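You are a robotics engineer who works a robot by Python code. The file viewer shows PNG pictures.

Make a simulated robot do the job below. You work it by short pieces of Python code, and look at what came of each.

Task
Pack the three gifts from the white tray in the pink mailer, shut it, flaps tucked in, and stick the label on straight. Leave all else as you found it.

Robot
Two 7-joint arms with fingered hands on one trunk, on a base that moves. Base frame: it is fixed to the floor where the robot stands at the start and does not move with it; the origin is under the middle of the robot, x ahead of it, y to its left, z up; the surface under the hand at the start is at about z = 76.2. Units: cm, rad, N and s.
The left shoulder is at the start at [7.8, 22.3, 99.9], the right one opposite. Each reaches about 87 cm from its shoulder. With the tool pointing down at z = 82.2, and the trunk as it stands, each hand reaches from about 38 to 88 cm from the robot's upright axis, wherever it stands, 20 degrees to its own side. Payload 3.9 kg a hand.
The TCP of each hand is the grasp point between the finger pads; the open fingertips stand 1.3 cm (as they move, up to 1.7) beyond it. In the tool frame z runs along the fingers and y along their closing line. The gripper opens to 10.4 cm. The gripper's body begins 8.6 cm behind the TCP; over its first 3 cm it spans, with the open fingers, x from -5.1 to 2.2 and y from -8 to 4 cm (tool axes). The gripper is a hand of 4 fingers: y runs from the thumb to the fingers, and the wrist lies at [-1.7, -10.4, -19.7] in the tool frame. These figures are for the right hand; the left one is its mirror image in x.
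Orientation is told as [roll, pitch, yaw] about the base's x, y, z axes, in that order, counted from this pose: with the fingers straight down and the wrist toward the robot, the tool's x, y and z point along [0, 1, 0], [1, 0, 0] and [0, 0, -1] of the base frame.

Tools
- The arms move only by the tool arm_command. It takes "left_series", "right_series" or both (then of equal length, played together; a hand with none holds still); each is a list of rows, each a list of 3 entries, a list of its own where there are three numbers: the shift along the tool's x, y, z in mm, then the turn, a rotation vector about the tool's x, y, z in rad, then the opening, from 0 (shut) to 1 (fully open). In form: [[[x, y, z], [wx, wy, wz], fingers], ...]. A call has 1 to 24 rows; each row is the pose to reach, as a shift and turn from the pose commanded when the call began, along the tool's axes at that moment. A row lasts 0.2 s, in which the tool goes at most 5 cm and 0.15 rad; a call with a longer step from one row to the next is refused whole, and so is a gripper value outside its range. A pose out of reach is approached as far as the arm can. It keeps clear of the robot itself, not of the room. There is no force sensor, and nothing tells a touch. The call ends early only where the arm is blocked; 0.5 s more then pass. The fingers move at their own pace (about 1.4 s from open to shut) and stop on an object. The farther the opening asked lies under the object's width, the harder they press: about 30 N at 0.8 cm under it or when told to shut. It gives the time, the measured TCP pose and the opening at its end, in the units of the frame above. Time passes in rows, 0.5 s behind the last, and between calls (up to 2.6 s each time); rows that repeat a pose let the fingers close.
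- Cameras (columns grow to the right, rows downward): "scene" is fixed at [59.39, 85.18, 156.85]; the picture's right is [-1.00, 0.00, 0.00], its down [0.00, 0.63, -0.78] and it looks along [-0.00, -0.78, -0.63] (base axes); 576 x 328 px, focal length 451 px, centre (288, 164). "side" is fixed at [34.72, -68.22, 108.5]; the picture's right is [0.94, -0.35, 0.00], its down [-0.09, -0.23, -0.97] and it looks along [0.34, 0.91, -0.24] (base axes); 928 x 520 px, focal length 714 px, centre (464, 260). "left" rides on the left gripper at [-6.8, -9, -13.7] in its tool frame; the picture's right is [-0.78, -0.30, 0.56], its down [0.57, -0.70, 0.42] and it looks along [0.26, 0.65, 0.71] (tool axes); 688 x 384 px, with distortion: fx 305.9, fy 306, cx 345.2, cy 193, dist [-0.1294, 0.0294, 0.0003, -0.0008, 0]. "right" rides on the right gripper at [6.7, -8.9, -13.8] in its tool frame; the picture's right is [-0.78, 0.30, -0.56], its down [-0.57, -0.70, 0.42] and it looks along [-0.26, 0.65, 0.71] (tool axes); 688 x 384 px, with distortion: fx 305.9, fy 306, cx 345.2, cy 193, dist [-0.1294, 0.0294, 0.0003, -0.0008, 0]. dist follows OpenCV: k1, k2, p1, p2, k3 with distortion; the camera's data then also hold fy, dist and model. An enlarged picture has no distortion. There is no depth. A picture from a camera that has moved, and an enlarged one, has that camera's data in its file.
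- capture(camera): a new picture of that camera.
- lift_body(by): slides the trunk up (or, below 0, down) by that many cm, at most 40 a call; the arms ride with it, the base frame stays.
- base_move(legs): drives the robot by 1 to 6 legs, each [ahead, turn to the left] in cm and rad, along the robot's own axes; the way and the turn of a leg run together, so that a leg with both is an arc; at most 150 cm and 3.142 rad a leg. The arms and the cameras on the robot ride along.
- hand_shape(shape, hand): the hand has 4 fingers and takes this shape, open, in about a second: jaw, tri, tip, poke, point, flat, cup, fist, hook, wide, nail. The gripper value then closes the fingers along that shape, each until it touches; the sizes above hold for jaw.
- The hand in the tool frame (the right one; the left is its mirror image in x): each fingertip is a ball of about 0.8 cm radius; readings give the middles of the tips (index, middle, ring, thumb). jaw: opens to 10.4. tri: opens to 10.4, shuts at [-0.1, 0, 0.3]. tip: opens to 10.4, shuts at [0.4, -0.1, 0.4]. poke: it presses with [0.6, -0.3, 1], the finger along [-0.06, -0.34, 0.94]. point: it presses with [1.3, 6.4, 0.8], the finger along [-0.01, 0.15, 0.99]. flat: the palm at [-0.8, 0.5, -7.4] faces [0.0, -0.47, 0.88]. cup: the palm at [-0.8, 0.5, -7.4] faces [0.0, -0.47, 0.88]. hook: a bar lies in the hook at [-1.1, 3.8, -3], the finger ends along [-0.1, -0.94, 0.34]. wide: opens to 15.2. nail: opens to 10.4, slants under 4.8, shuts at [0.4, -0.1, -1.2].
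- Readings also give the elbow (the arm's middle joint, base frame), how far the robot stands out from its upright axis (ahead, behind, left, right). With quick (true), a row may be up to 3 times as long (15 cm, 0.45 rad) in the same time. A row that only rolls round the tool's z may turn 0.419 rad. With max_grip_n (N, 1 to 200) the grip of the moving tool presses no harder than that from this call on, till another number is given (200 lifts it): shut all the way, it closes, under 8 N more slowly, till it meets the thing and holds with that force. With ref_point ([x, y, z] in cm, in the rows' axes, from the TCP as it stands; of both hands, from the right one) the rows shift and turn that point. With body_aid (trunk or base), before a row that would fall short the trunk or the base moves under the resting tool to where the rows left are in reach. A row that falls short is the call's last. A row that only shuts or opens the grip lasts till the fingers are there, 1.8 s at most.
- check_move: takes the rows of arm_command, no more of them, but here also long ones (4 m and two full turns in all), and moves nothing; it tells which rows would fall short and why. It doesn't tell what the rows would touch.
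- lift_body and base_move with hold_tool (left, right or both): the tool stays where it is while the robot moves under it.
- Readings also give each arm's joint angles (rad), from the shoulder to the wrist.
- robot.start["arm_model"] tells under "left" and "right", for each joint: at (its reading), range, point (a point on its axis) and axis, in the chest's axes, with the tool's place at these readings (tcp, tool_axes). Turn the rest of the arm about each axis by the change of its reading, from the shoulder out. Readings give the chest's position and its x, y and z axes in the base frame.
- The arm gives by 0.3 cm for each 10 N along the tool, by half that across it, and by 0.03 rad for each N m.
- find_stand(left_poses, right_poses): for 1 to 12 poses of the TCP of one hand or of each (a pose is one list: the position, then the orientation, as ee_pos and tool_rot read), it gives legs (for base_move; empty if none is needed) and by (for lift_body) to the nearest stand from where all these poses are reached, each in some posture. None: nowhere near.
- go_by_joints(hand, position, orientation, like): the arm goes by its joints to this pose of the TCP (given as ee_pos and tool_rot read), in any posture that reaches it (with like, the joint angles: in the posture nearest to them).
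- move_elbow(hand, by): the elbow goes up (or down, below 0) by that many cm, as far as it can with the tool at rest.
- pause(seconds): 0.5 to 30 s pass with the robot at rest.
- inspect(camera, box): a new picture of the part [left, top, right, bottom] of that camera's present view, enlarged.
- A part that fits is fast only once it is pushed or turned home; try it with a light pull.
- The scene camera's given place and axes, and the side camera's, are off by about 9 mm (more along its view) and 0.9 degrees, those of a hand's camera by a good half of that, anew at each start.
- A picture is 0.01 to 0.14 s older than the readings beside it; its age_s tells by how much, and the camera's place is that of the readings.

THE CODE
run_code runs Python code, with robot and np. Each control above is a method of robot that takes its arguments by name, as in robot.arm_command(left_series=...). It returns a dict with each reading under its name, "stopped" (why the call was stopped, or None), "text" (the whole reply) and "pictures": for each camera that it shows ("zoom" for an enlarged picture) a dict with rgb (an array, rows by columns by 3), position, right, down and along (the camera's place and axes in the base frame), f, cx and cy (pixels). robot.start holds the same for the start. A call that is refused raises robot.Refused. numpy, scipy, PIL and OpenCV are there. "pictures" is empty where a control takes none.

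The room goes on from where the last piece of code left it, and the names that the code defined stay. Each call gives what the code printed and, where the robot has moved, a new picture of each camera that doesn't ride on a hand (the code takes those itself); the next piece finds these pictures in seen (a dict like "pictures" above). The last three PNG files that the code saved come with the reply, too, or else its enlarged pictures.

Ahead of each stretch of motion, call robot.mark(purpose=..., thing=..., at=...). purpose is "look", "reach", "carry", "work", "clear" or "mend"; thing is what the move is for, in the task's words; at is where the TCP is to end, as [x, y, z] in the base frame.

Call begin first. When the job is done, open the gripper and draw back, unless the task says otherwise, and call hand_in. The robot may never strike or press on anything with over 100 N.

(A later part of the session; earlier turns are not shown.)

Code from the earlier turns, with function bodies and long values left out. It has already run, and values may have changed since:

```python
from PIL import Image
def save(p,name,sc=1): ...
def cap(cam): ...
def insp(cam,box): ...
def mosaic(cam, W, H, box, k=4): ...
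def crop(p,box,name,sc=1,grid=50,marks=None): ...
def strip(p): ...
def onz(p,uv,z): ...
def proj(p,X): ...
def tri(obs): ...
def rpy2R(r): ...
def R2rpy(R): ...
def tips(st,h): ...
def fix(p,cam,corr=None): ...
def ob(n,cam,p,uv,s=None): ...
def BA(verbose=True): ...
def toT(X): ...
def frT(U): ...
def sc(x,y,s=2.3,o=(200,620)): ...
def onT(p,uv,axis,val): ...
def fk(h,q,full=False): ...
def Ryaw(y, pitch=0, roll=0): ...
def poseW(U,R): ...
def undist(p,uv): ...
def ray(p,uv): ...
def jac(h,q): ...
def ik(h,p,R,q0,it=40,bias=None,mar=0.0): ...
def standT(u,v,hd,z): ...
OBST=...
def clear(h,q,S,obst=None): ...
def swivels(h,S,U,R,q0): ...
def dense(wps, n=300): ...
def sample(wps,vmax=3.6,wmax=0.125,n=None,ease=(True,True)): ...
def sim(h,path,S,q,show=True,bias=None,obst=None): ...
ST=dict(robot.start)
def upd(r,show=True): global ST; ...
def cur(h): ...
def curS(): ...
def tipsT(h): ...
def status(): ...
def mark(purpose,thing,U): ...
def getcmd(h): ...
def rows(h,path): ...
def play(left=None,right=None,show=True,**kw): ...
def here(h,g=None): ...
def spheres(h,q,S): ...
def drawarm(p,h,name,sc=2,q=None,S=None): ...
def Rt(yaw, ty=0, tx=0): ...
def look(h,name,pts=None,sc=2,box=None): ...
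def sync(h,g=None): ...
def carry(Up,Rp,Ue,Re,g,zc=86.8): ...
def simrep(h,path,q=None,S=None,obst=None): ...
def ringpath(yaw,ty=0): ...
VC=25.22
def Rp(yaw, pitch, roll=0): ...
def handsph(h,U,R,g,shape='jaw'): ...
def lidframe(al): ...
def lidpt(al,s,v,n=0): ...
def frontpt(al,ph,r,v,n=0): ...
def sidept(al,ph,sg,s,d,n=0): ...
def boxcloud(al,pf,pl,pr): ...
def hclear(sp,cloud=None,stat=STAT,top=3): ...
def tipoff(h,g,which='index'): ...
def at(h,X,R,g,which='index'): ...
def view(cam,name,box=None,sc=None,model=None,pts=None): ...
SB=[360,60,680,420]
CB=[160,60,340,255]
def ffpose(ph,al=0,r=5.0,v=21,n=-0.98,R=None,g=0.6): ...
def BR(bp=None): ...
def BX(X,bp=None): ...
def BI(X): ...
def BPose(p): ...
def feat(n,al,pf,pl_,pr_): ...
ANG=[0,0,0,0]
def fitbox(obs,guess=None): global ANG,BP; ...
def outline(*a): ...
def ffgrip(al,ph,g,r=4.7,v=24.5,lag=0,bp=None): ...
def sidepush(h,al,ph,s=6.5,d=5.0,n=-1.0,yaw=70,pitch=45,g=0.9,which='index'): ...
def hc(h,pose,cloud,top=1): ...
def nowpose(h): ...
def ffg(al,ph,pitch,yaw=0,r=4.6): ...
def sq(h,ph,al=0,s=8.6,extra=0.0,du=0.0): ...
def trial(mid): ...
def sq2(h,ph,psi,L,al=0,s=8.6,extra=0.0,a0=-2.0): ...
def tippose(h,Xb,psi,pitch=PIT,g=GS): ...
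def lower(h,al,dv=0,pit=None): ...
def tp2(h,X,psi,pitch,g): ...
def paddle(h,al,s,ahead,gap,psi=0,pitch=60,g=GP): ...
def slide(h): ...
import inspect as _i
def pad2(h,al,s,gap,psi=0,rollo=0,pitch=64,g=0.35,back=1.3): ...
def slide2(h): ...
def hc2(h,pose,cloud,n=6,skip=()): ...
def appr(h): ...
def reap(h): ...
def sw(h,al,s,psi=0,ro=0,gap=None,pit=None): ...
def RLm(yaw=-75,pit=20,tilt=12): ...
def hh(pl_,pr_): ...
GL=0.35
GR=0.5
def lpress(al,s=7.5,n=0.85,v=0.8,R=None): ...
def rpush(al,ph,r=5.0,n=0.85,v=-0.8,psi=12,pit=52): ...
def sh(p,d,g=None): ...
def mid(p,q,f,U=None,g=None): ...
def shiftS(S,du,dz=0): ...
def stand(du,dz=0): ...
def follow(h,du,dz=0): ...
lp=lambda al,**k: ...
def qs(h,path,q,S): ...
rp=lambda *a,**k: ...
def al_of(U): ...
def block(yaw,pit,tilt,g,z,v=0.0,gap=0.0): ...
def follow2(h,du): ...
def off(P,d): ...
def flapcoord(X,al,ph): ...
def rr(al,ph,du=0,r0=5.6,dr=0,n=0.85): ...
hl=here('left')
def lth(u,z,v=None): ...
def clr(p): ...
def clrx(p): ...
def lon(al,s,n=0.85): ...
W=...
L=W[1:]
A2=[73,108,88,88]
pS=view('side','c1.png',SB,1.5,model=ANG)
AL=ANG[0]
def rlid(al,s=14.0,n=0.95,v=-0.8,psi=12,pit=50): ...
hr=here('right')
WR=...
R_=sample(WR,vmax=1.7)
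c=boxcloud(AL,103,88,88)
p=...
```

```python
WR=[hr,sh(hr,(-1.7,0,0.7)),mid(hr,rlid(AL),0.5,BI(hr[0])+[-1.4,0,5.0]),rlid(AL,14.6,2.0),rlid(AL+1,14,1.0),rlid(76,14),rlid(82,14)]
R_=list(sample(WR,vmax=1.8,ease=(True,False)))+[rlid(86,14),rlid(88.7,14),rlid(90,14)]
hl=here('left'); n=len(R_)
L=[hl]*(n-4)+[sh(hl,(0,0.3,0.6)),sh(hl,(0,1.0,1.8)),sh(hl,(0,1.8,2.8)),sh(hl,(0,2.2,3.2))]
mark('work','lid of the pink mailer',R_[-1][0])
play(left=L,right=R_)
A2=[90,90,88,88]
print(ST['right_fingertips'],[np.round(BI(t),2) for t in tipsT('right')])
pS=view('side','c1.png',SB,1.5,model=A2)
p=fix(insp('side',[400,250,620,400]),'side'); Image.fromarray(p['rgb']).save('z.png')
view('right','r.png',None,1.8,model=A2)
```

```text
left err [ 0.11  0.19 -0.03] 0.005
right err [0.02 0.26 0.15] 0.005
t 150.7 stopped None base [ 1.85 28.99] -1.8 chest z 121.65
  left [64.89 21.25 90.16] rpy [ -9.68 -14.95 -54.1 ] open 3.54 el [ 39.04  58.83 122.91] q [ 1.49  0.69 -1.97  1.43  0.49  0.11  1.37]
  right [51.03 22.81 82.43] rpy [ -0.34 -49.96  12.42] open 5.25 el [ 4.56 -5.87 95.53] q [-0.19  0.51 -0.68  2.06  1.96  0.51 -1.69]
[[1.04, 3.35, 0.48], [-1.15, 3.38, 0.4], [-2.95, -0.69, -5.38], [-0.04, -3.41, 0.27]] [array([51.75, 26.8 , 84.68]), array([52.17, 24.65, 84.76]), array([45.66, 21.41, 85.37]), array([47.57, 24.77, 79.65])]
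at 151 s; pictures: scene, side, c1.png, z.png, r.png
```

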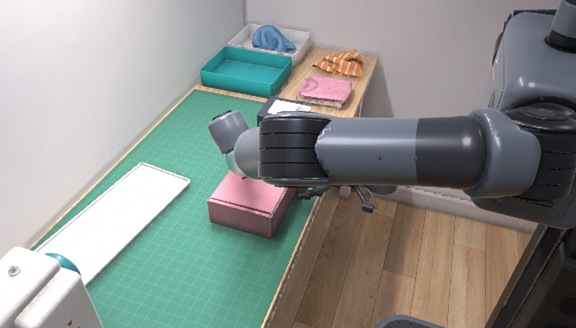

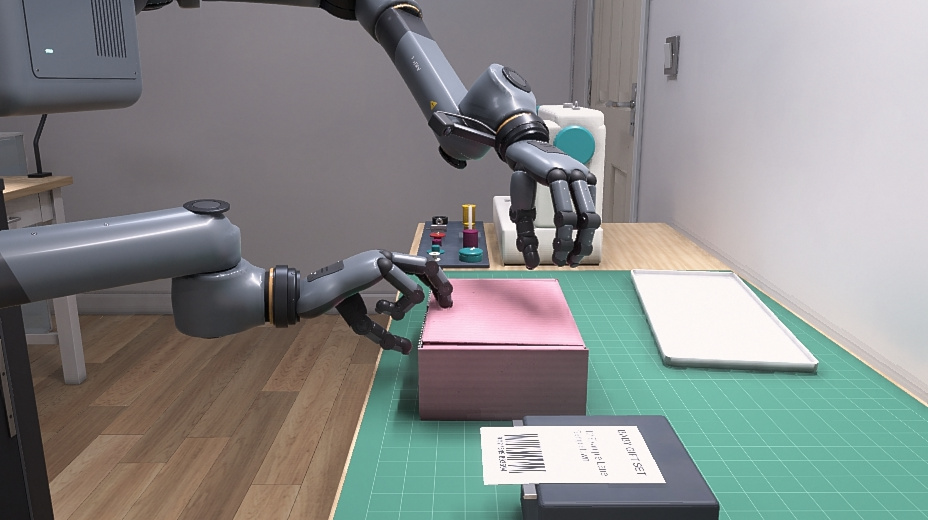

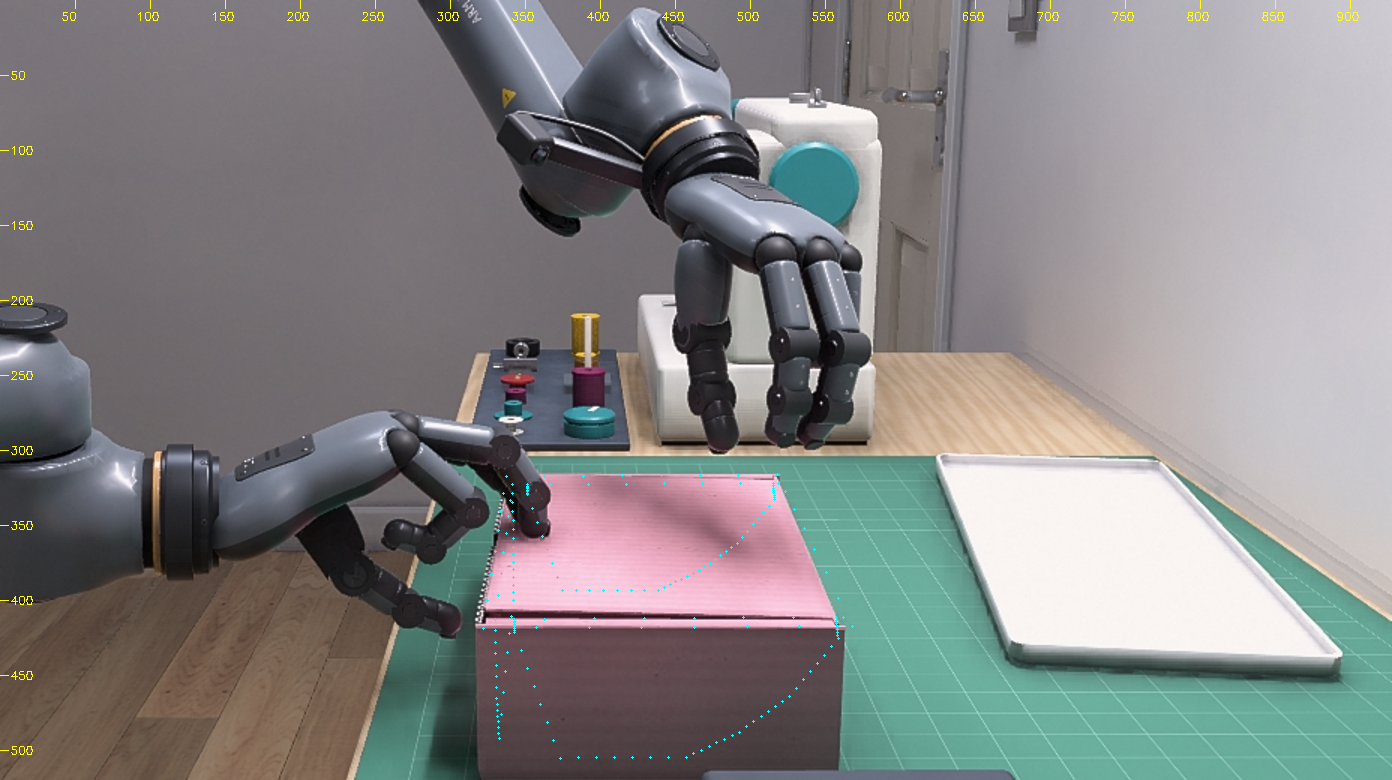

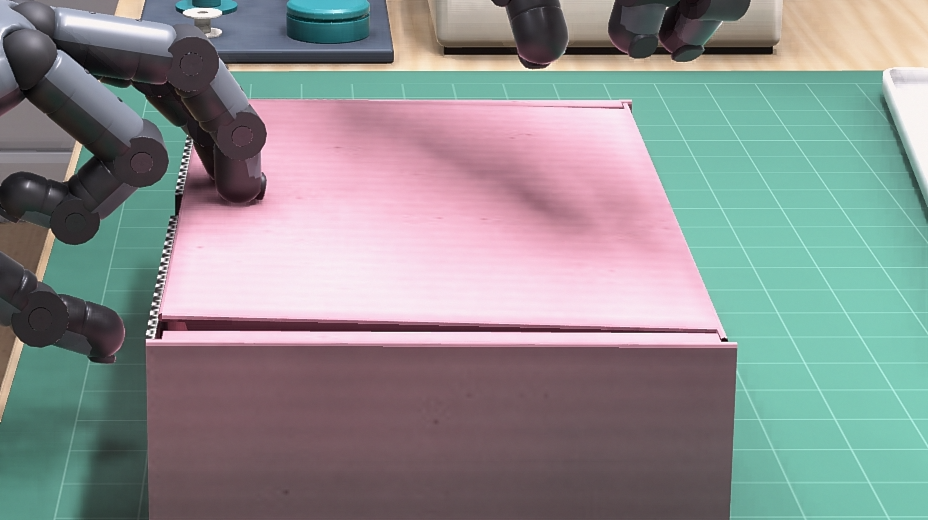

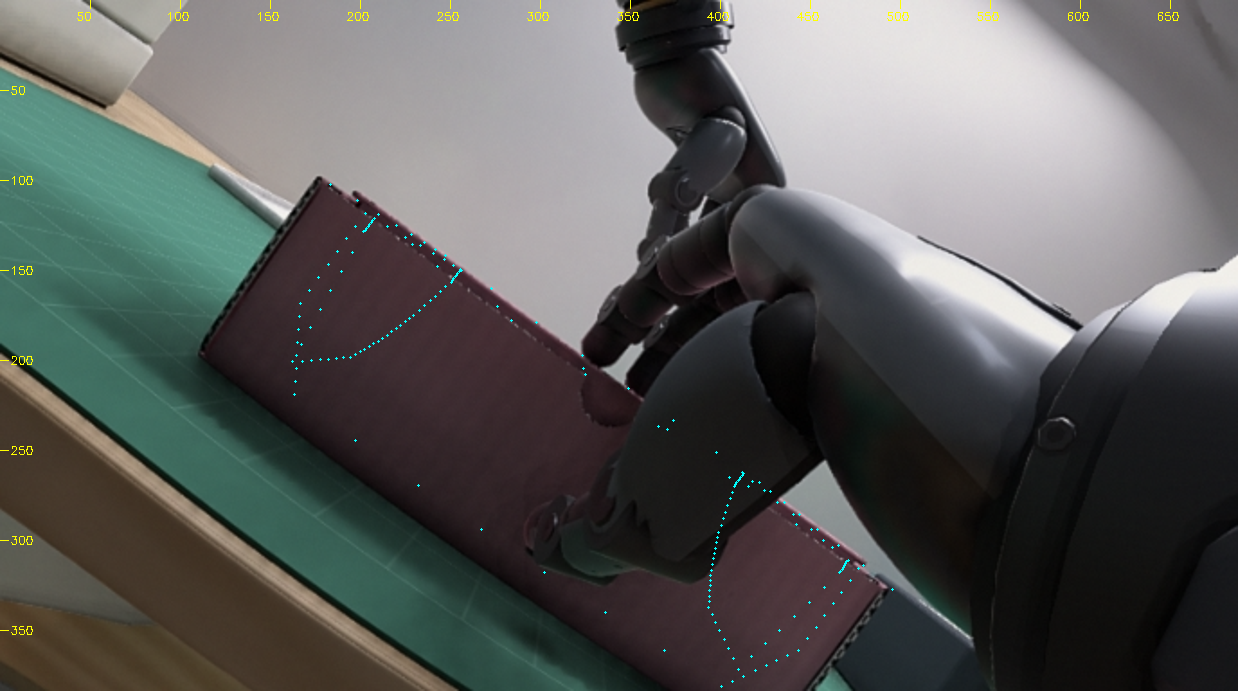

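```python
hr=here('right')
R_=[sh(hr,(0,0,-0.3)),sh(hr,(0,0,-0.6))]
mark('work','lid of the pink mailer',R_[-1][0])
play(right=R_)
print(ST['right_fingertips'],[np.round(BI(t),2) for t in tipsT('right')])
p=fix(insp('side',[400,250,620,400]),'side'); Image.fromarray(p['rgb']).save('z.png')
view('right','r.png',None,1.8,model=A2)
```

```text
right err [-0.09  0.2   0.07] 0.005
t 151.4 stopped None base [ 1.84 28.99] -1.8 chest z 121.65
  left [64.86 21.23 90.18] rpy [ -9.68 -14.95 -54.1 ] open 3.54 el [ 39.63  58.75 122.89] q [ 1.49  0.69 -1.97  1.43  0.49  0.11  1.38]
  right [50.92 22.74 81.75] rpy [ -0.34 -50.08  12.48] open 5.14 el [ 4.17 -5.7  95.57] q [-0.19  0.5  -0.69  2.04  1.92  0.5  -1.66]
[[1.0, 3.26, 0.47], [-1.15, 3.38, 0.4], [-2.95, -0.69, -5.38], [-0.04, -3.41, 0.27]] [array([51.57, 26.68, 83.94]), array([52.05, 24.58, 84.09]), array([45.54, 21.34, 84.68]), array([47.46, 24.71, 78.96])]
at 151 s; pictures: scene, side, z.png, r.png
```

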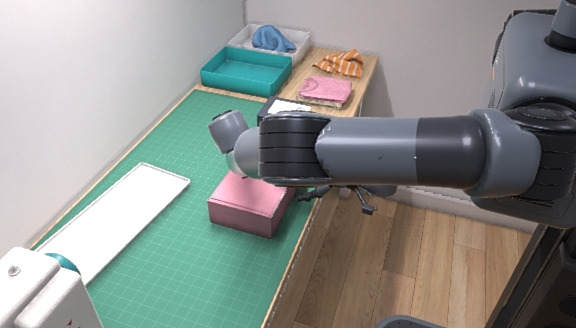

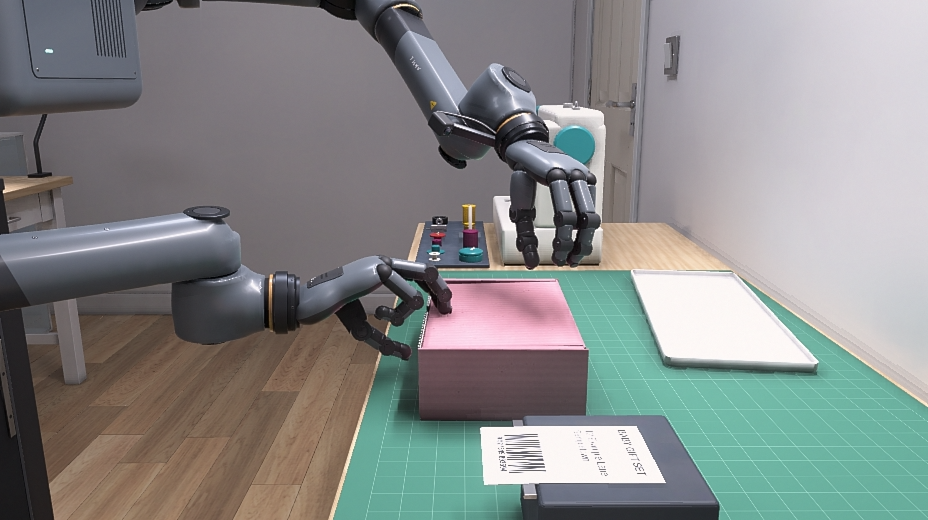

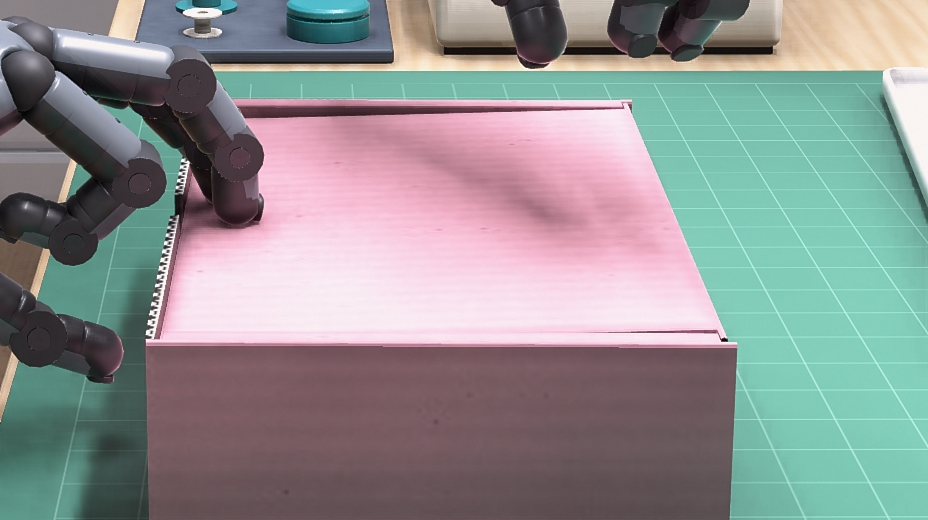

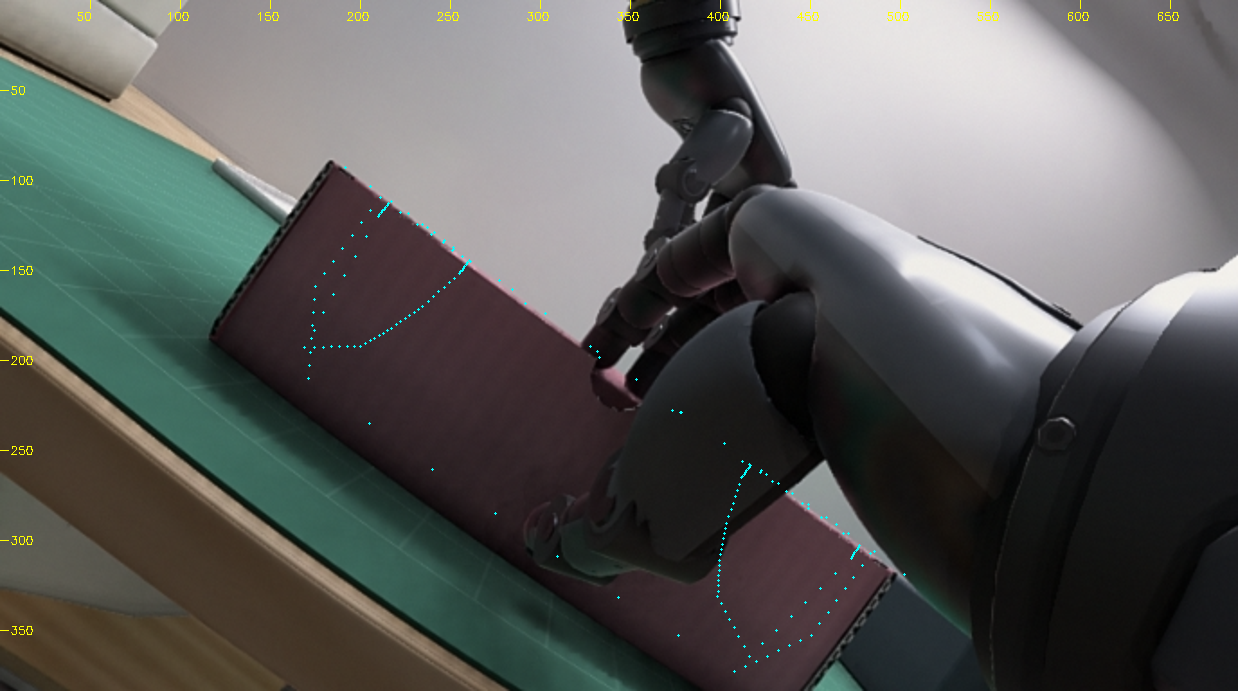

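```python
pz=fix(insp('side',[460,400,700,520]),'side'); Image.fromarray(pz['rgb']).save('z1.png')
pc=fix(insp('scene',[250,90,330,140]),'scene'); Image.fromarray(pc['rgb']).save('z2.png')
LC=np.array([[56.92,-12.68,83.7],[56.92,-5.07,83.7],[68.33,-5.07,83.7],[68.33,-12.68,83.7]])
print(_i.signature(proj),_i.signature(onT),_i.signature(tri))
print(np.round(proj(pz,frT(LC)),1)); print(np.round(proj(pc,frT(LC)),1))
pre=(np.array([53.2,-8.88,85.0]),Rp(0,72),0.25)
hr=here('right')
WR=[hr,sh(hr,(-0.6,-0.5,2.6)),mid(hr,pre,0.5,g=0.4)]
WR[2]=(np.array([49.5,5,86]),WR[2][1],0.4)
WR+=[(np.array([50.5,-6.5,85.6]),mid(hr,pre,0.92)[1],0.25),pre]
R_=sample(WR,vmax=3.8); print(len(R_))
simrep('right',R_,obst={'table':OBST['table'],'disp':OBST['disp']})
print([hc2('right',p,boxcloud(91,90,88,88),1)[0] for p in R_])
pin=(np.array([57.7,-8.88,84.0]),Rp(0,72),0.25)
r=robot.check_move(right_series=rows('right',list(R_)+[pin])); print(r['text'][:200])
```

```text
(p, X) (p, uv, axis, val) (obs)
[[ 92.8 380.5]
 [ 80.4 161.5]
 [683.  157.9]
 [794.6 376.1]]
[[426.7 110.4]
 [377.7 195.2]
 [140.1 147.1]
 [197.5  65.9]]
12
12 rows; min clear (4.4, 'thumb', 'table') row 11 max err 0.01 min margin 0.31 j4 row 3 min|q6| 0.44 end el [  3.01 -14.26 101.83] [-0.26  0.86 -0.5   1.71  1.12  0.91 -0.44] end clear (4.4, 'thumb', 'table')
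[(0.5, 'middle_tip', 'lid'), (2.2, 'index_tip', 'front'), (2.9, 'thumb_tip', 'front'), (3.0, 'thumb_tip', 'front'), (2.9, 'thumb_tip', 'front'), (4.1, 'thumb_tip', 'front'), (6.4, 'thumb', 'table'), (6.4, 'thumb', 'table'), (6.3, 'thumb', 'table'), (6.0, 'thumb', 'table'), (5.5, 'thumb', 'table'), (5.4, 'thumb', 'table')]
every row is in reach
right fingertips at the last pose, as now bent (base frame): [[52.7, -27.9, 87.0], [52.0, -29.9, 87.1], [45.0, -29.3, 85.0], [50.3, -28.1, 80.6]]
at 151 s; pictures: scene, side, z1.png, z2.png
```

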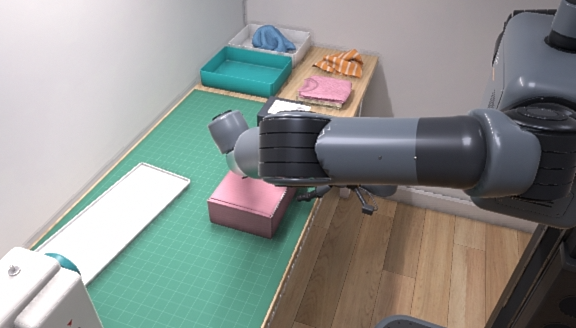

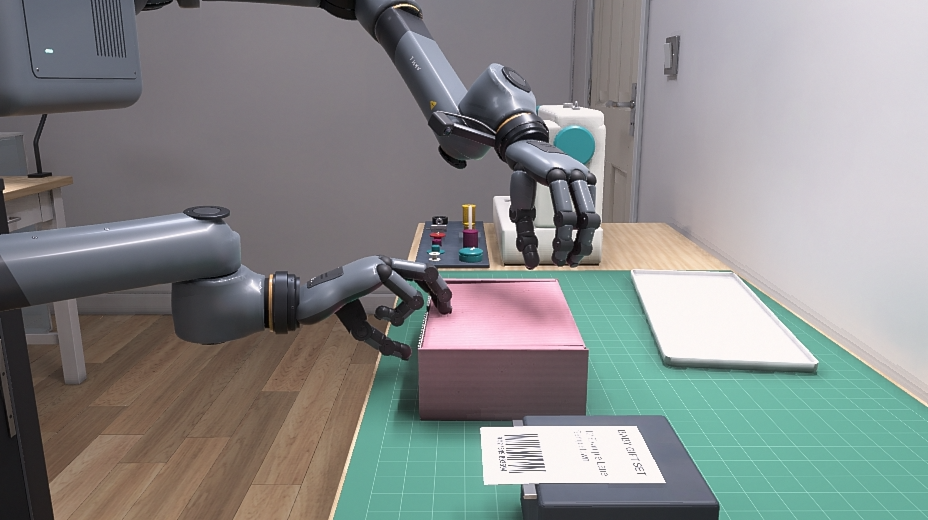

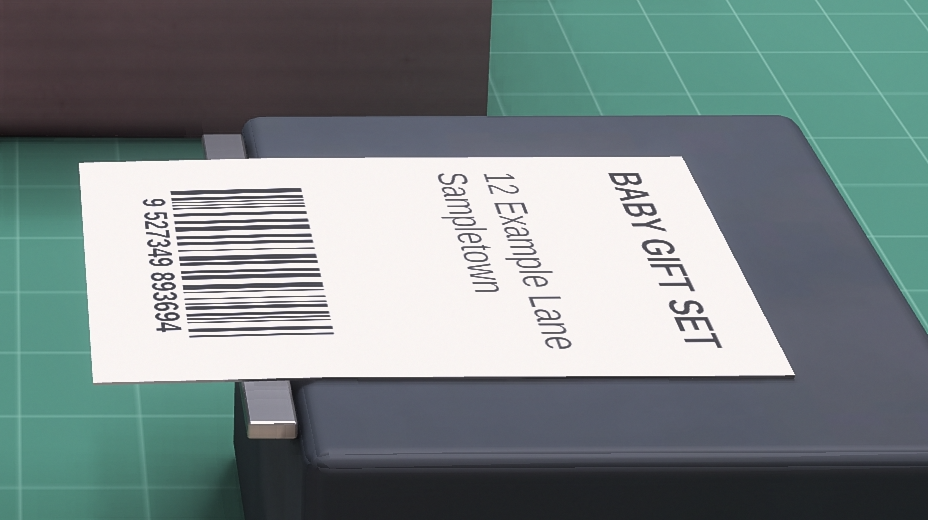

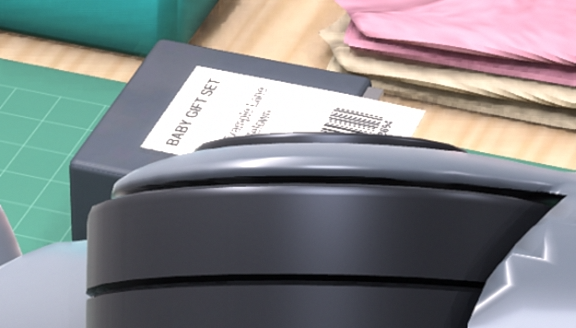

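```python
RW=RLm(-62,2,0)
def lw(u,v,z,g=GL,R=None): return BPose(at('left',np.array([u,v,z]),RW if R is None else R,g,'thumb'))
hl=here('left'); wait=lw(62.5,36.5,89.5)
r=robot.check_move(left_series=rows('left',[wait,lw(62,27.5,84.6),lw(52,27.5,84.6),lw(52,25,84.6),lw(63,25,84.6)])); print(r['text'][:250])
if r['text'].startswith('every'):
    L=list(sample([hl,wait],n=8))+[wait]*(len(R_)-8)
    R_=[(p[0],p[1],GR if i<4 else 0.25) for i,p in enumerate(R_)]
    mark('reach','label',pre[0])
    play(left=L,right=R_)
    print(ST['right_fingertips'],[np.round(t,2) for t in tipsT('right')])
    pz=fix(insp('side',[380,360,700,520]),'side'); Image.fromarray(pz['rgb']).save('z1.png')
    pb_=fix(insp('side',[400,250,620,400]),'side'); Image.fromarray(pb_['rgb']).save('z2.png')
    pR=view('right','r.png',None,1.8,pts=np.r_[LC,np.array(tipsT('right'))])
```

```text
every row is in reach
left fingertips at the last pose, as now bent (base frame): [[68.2, -6.6, 84.7], [70.2, -6.4, 84.7], [71.6, -2.6, 90.3], [68.3, -1.2, 84.6]]
left err [-0.02  0.06  0.09] 0.005
right err [ 0.11  0.12 -0.07] 0.003
t 154.3 stopped None base [ 1.84 28.99] -1.8 chest z 121.63
  left [65.23 31.83 89.88] rpy [ -0.06  -2.23 -61.83] open 3.54 el [ 38.4   58.93 129.34] q [ 1.75  0.75 -2.34  1.45  0.33  0.28  1.52]
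  right [53.31 -8.76 84.93] rpy [  0.34 -71.91  -0.35] open 2.52 el [  3.16 -14.39 102.13] q [-0.25  0.87 -0.52  1.72  1.14  0.92 -0.45]
[[0.9, 2.11, 0.38], [-1.05, 2.15, 0.43], [-2.95, -0.69, -5.38], [-0.04, -2.18, 0.25]] [array([54.33, -7.86, 86.82]), array([54.39, -9.81, 86.84]), array([ 47.98, -11.71,  85.94]), array([52.87, -8.79, 82.78])]
at 154 s; pictures: scene, side, z1.png, z2.png, r.png
```

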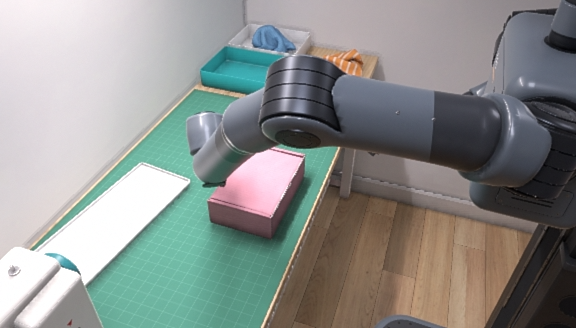

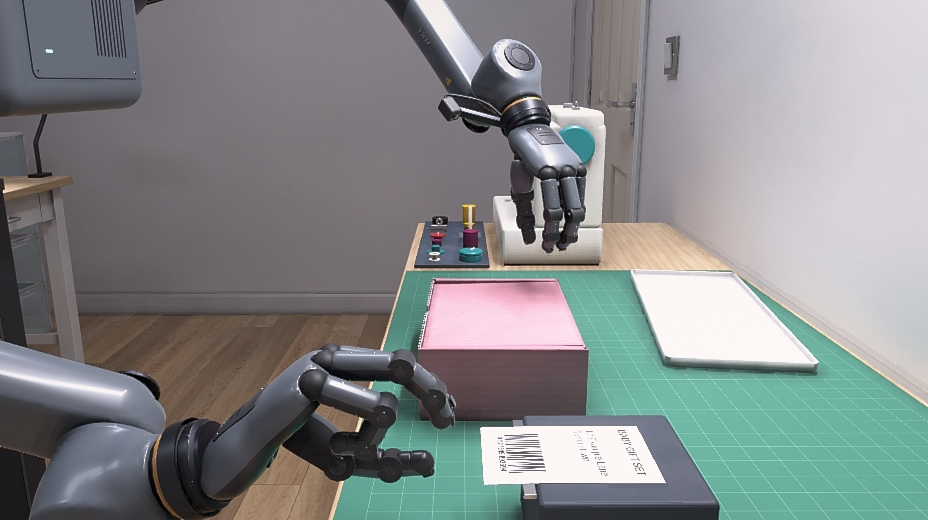

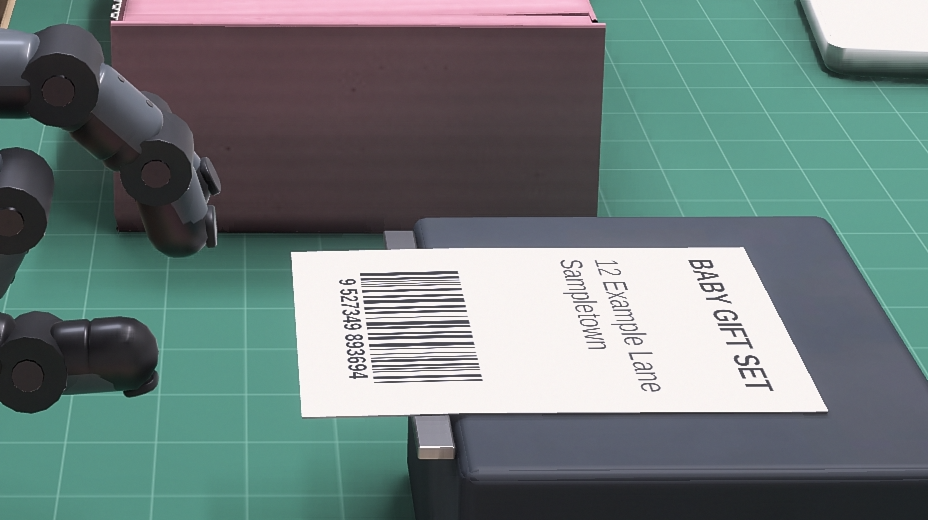

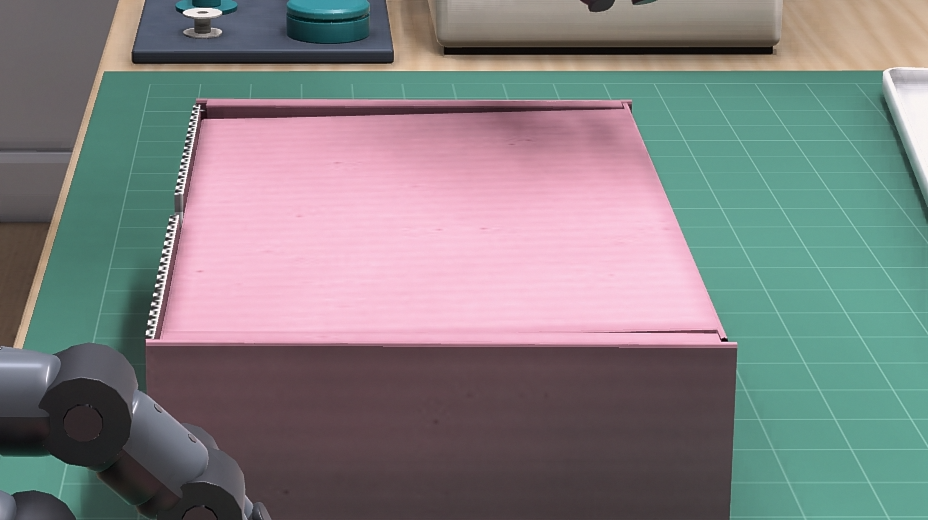

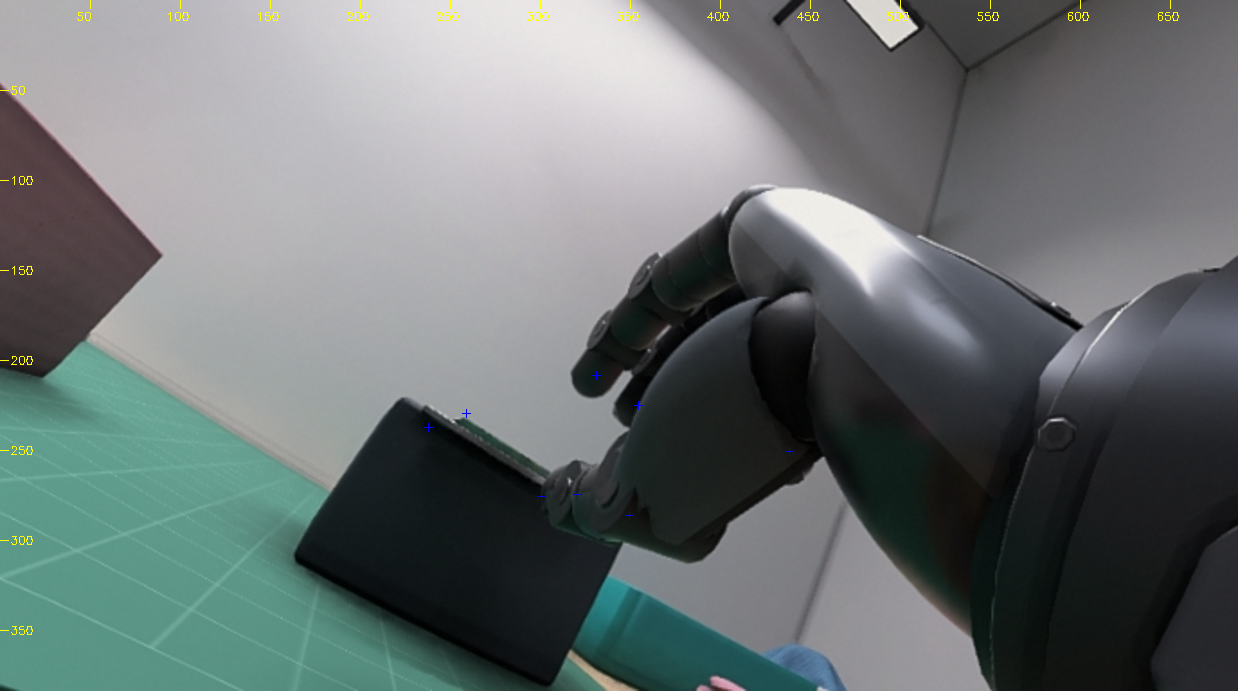

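```python
T_=np.array(tipsT('right'))
print(np.round(proj(pz,frT(T_)),1))
im=pz['rgb'].copy()
import cv2
for t in T_[[0,1,3]]:
    uv=proj(pz,frT(t[None]))[0]; d=np.linalg.norm(frT(t)-np.array(pz['position']))
    cv2.circle(im,(int(round(uv[0])),int(round(uv[1]))),int(round(0.8*pz['f']/d)),(0,255,255),1)
mid_=proj(pz,frT(np.array([[56.92,-8.88,83.7],[59.3,-8.88,83.7],[58.0,-8.88,83.7]])))
for uv in mid_: cv2.circle(im,(int(round(uv[0])),int(round(uv[1]))),3,(255,0,0),-1)
Image.fromarray(im).resize((1392,780)).save('z1.png')
print([onT(pz,uv,1,v).round(2) for uv,v in (((302,416),-12.68),((291,252),-5.07),((419,457),-13.8),((828,411),-12.68))])
pi=fix(insp('right',[200,190,360,310]),'right'); Image.fromarray(pi['rgb']).save('z2.png')
print(np.round(proj(pi,frT(np.r_[LC[:2],T_[[0,3]]])),1))
```

```text
[[ 185.4  186.1]
 [ 186.   222.9]
 [-108.7  301.9]
 [ 124.7  361.6]]
[array([ 56.93, -12.68,  83.68]), array([56.89, -5.07, 83.68]), array([ 59.37, -13.8 ,  83.38]), array([ 68.33, -12.68,  83.73])]
[[566.2 296.3]
 [287.7 122.1]
 [510.2  57.4]
 [477.7 260.6]]
at 154 s; pictures: z1.png, z2.png
```

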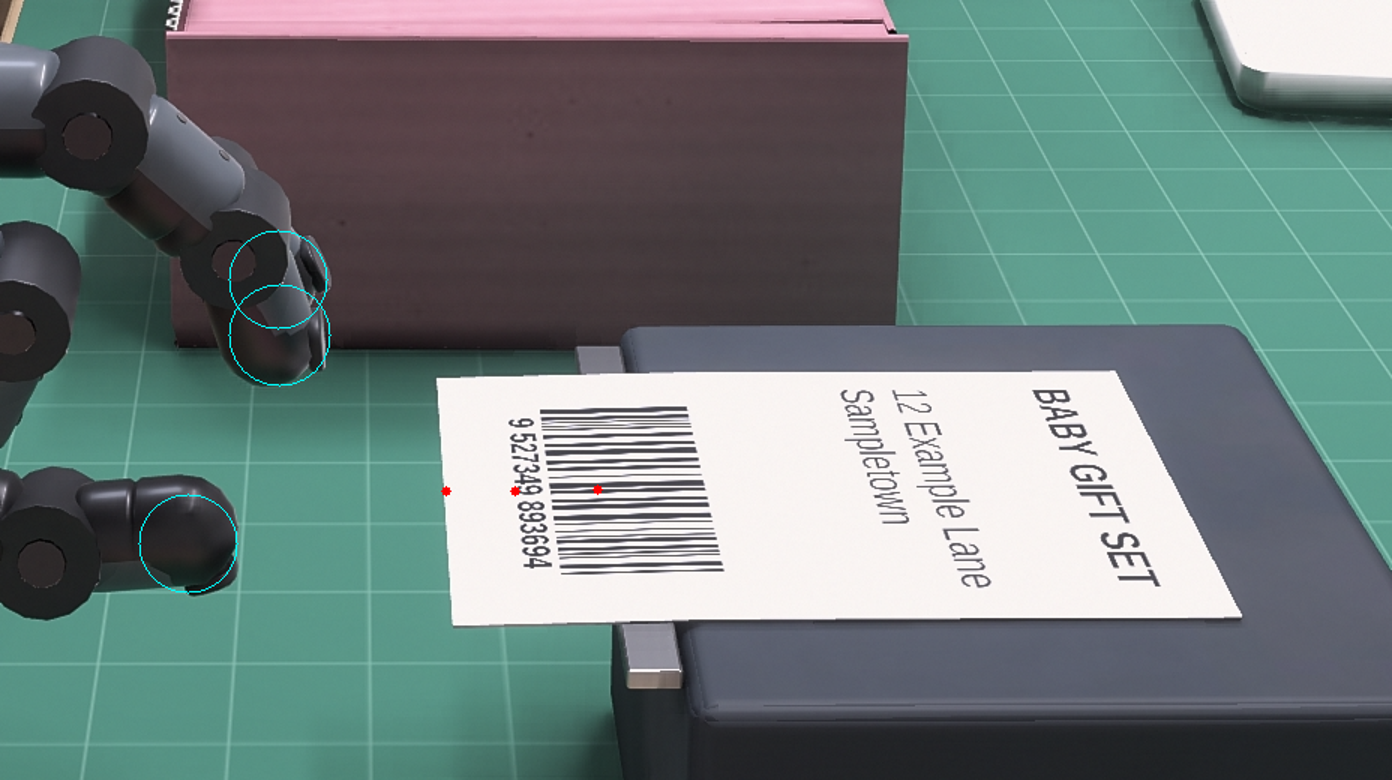

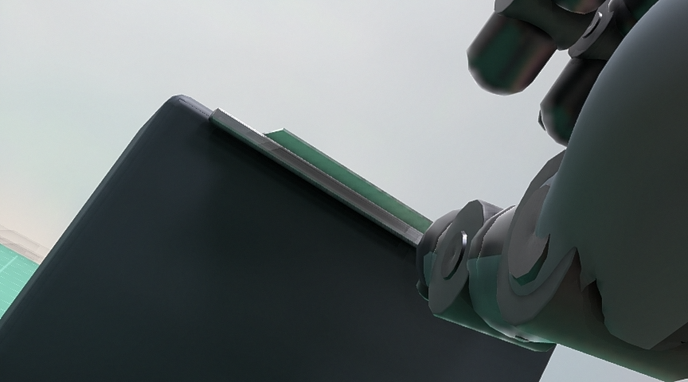

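```python
hr=here('right'); Rq=Rp(0,72)
pin=(np.array([57.8,-8.95,83.92]),Rq,0.25)
R_=list(sample([hr,(np.array([55.0,-8.93,84.1]),Rq,0.25),pin],vmax=1.8))+[(pin[0],Rq,0.0)]
mark('reach','label',pin[0])
play(right=R_,max_grip_n=10)
print(ST['right_fingertips'],[np.round(t,2) for t in tipsT('right')])
pz=fix(insp('side',[420,380,700,520]),'side'); Image.fromarray(pz['rgb']).save('z1.png')
pi=fix(insp('right',[230,150,410,290]),'right'); Image.fromarray(pi['rgb']).save('z2.png')
```

```text
right err [-0.05  0.13 -0.12] 0.003
t 157.1 stopped None base [ 1.84 28.99] -1.8 chest z 121.63
  left [65.22 31.83 89.87] rpy [ -0.06  -2.23 -61.83] open 3.54 el [ 38.34  58.83 129.8 ] q [ 1.75  0.75 -2.34  1.45  0.33  0.28  1.52]
  right [57.75 -8.82 83.8 ] rpy [  0.23 -71.91  -0.35] open 0.0 el [  7.07 -13.15 100.36] q [-0.1   0.8  -0.55  1.56  1.12  0.89 -0.41]
[[0.7, 0.67, 0.34], [-1.04, 0.68, 0.37], [-2.95, -0.69, -5.38], [-0.02, -0.92, 0.31]] [array([58.28, -8.12, 84.33]), array([58.31, -9.86, 84.33]), array([ 52.42, -11.76,  84.81]), array([57.76, -8.84, 82.83])]
at 157 s; pictures: scene, side, z1.png, z2.png
```

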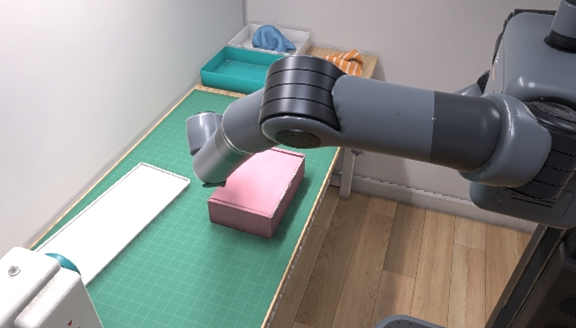

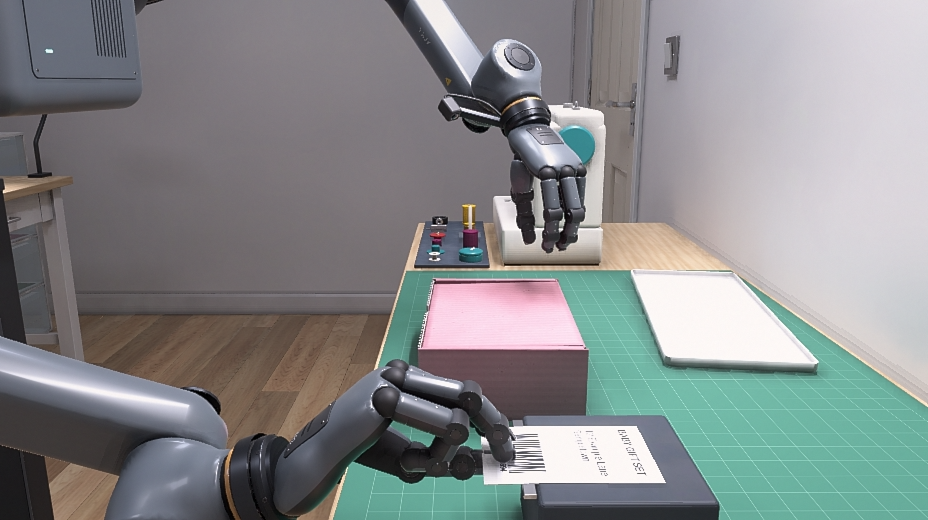

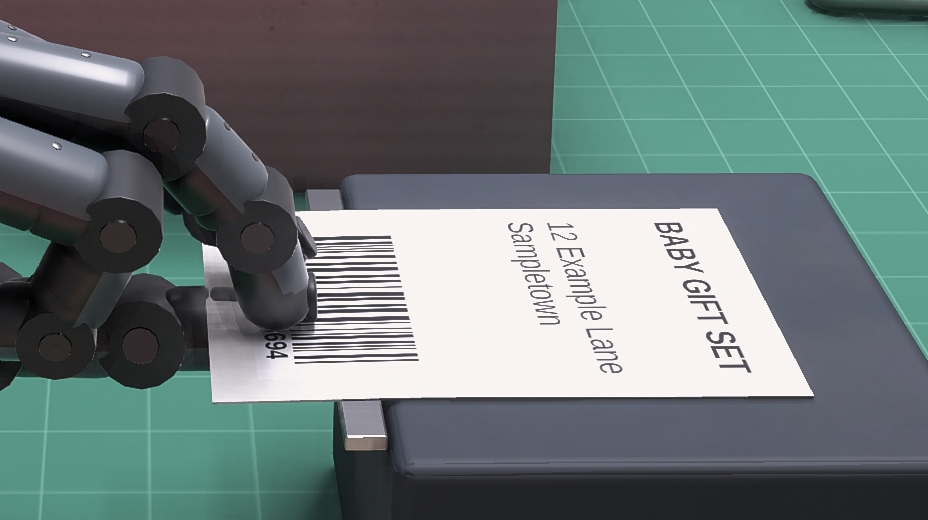

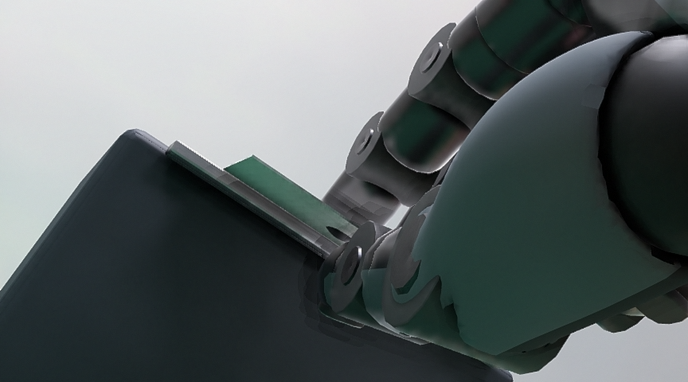

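```python
hr=here('right')
R_=[(hr[0]+np.array(d),hr[1],0.0) for d in ((0,0,0.4),(0,0,1.1),(0.05,0,1.9),(0.1,0,2.6))]
mark('work','label',R_[-1][0])
play(right=R_)
print(ST['right_fingertips'],[np.round(t,2) for t in tipsT('right')])
pz=fix(insp('side',[420,340,740,520]),'side'); Image.fromarray(pz['rgb']).save('z1.png')
pi=fix(insp('right',[210,150,410,310]),'right'); Image.fromarray(pi['rgb']).save('z2.png')
```

```text
right err [ 0.08 -0.   -0.14] 0.004
t 158.4 stopped None base [ 1.84 28.99] -1.8 chest z 121.77
  left [65.24 31.82 89.85] rpy [ -0.06  -2.23 -61.83] open 3.54 el [ 38.96  59.08 129.6 ] q [ 1.75  0.75 -2.34  1.45  0.33  0.28  1.52]
  right [57.98 -8.95 86.38] rpy [  0.29 -71.79  -0.35] open 0.0 el [  6.42 -13.99 101.41] q [-0.14  0.84 -0.5   1.66  1.18  0.83 -0.46]
[[0.66, 0.62, 0.3], [-1.15, 0.36, 0.37], [-2.95, -0.55, -6.29], [-0.05, -0.64, 0.19]] [array([58.46, -8.29, 86.88]), array([ 58.44, -10.1 ,  86.6 ]), array([ 51.83, -11.89,  87.82]), array([57.96, -9.  , 85.71])]
at 158 s; pictures: scene, side, z1.png, z2.png
```

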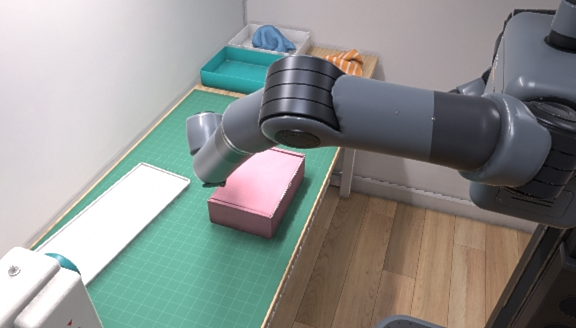

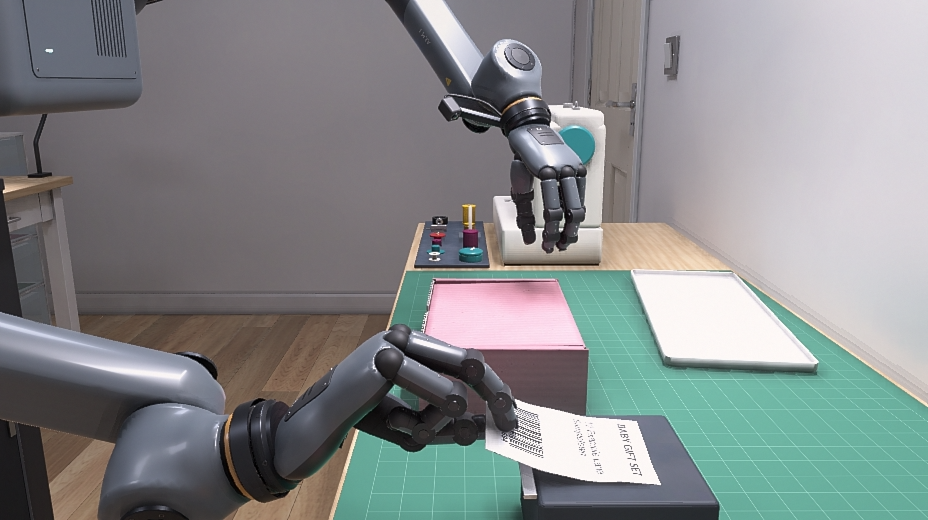

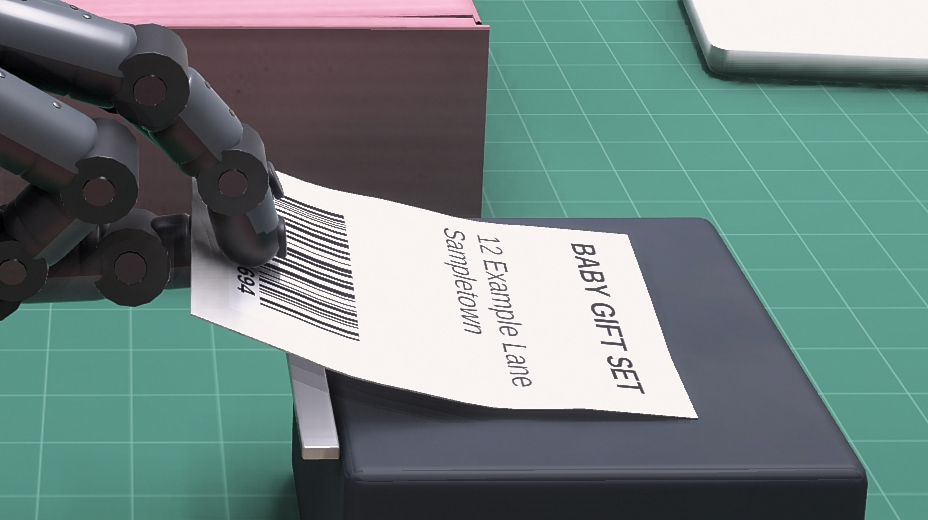

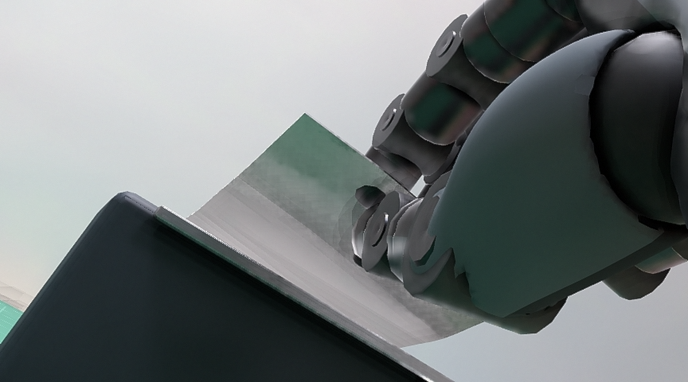

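```python
hr=here('right')
R_=list(sample([hr,(hr[0]+np.array([-0.5,0.1,2.5]),hr[1],0.0),(hr[0]+np.array([-1.6,1.0,6.0]),hr[1],0.0)],vmax=1.5))
mark('carry','label',R_[-1][0])
play(right=R_,max_grip_n=6)
print(ST['right_fingertips'],[np.round(t,2) for t in tipsT('right')])
pz=fix(insp('side',[400,250,740,490]),'side'); Image.fromarray(pz['rgb']).save('z1.png')
pi=fix(insp('right',[190,120,430,340]),'right'); Image.fromarray(pi['rgb']).save('z2.png')
pL=view('left','l.png',None,1.8,model=[91.5,90,88,88])
```

```text
right err [0.02 0.   0.  ] 0.004
t 160.1 stopped None base [ 1.84 28.99] -1.8 chest z 121.68
  left [65.23 31.83 89.87] rpy [ -0.06  -2.23 -61.83] open 3.54 el [ 38.92  59.   129.63] q [ 1.75  0.75 -2.34  1.45  0.33  0.28  1.52]
  right [56.32 -7.95 92.52] rpy [  0.29 -71.79  -0.24] open 0.0 el [  2.71 -15.48 103.32] q [-0.28  0.91 -0.34  1.94  1.32  0.72 -0.62]
[[0.62, 0.55, 0.39], [-1.15, 0.36, 0.37], [-2.99, -0.36, -6.48], [0.0, -0.71, 0.27]] [array([56.86, -7.33, 92.92]), array([56.78, -9.1 , 92.74]), array([ 50.05, -10.94,  94.2 ]), array([56.35, -7.95, 91.76])]
at 160 s; pictures: scene, side, z1.png, z2.png, l.png
```

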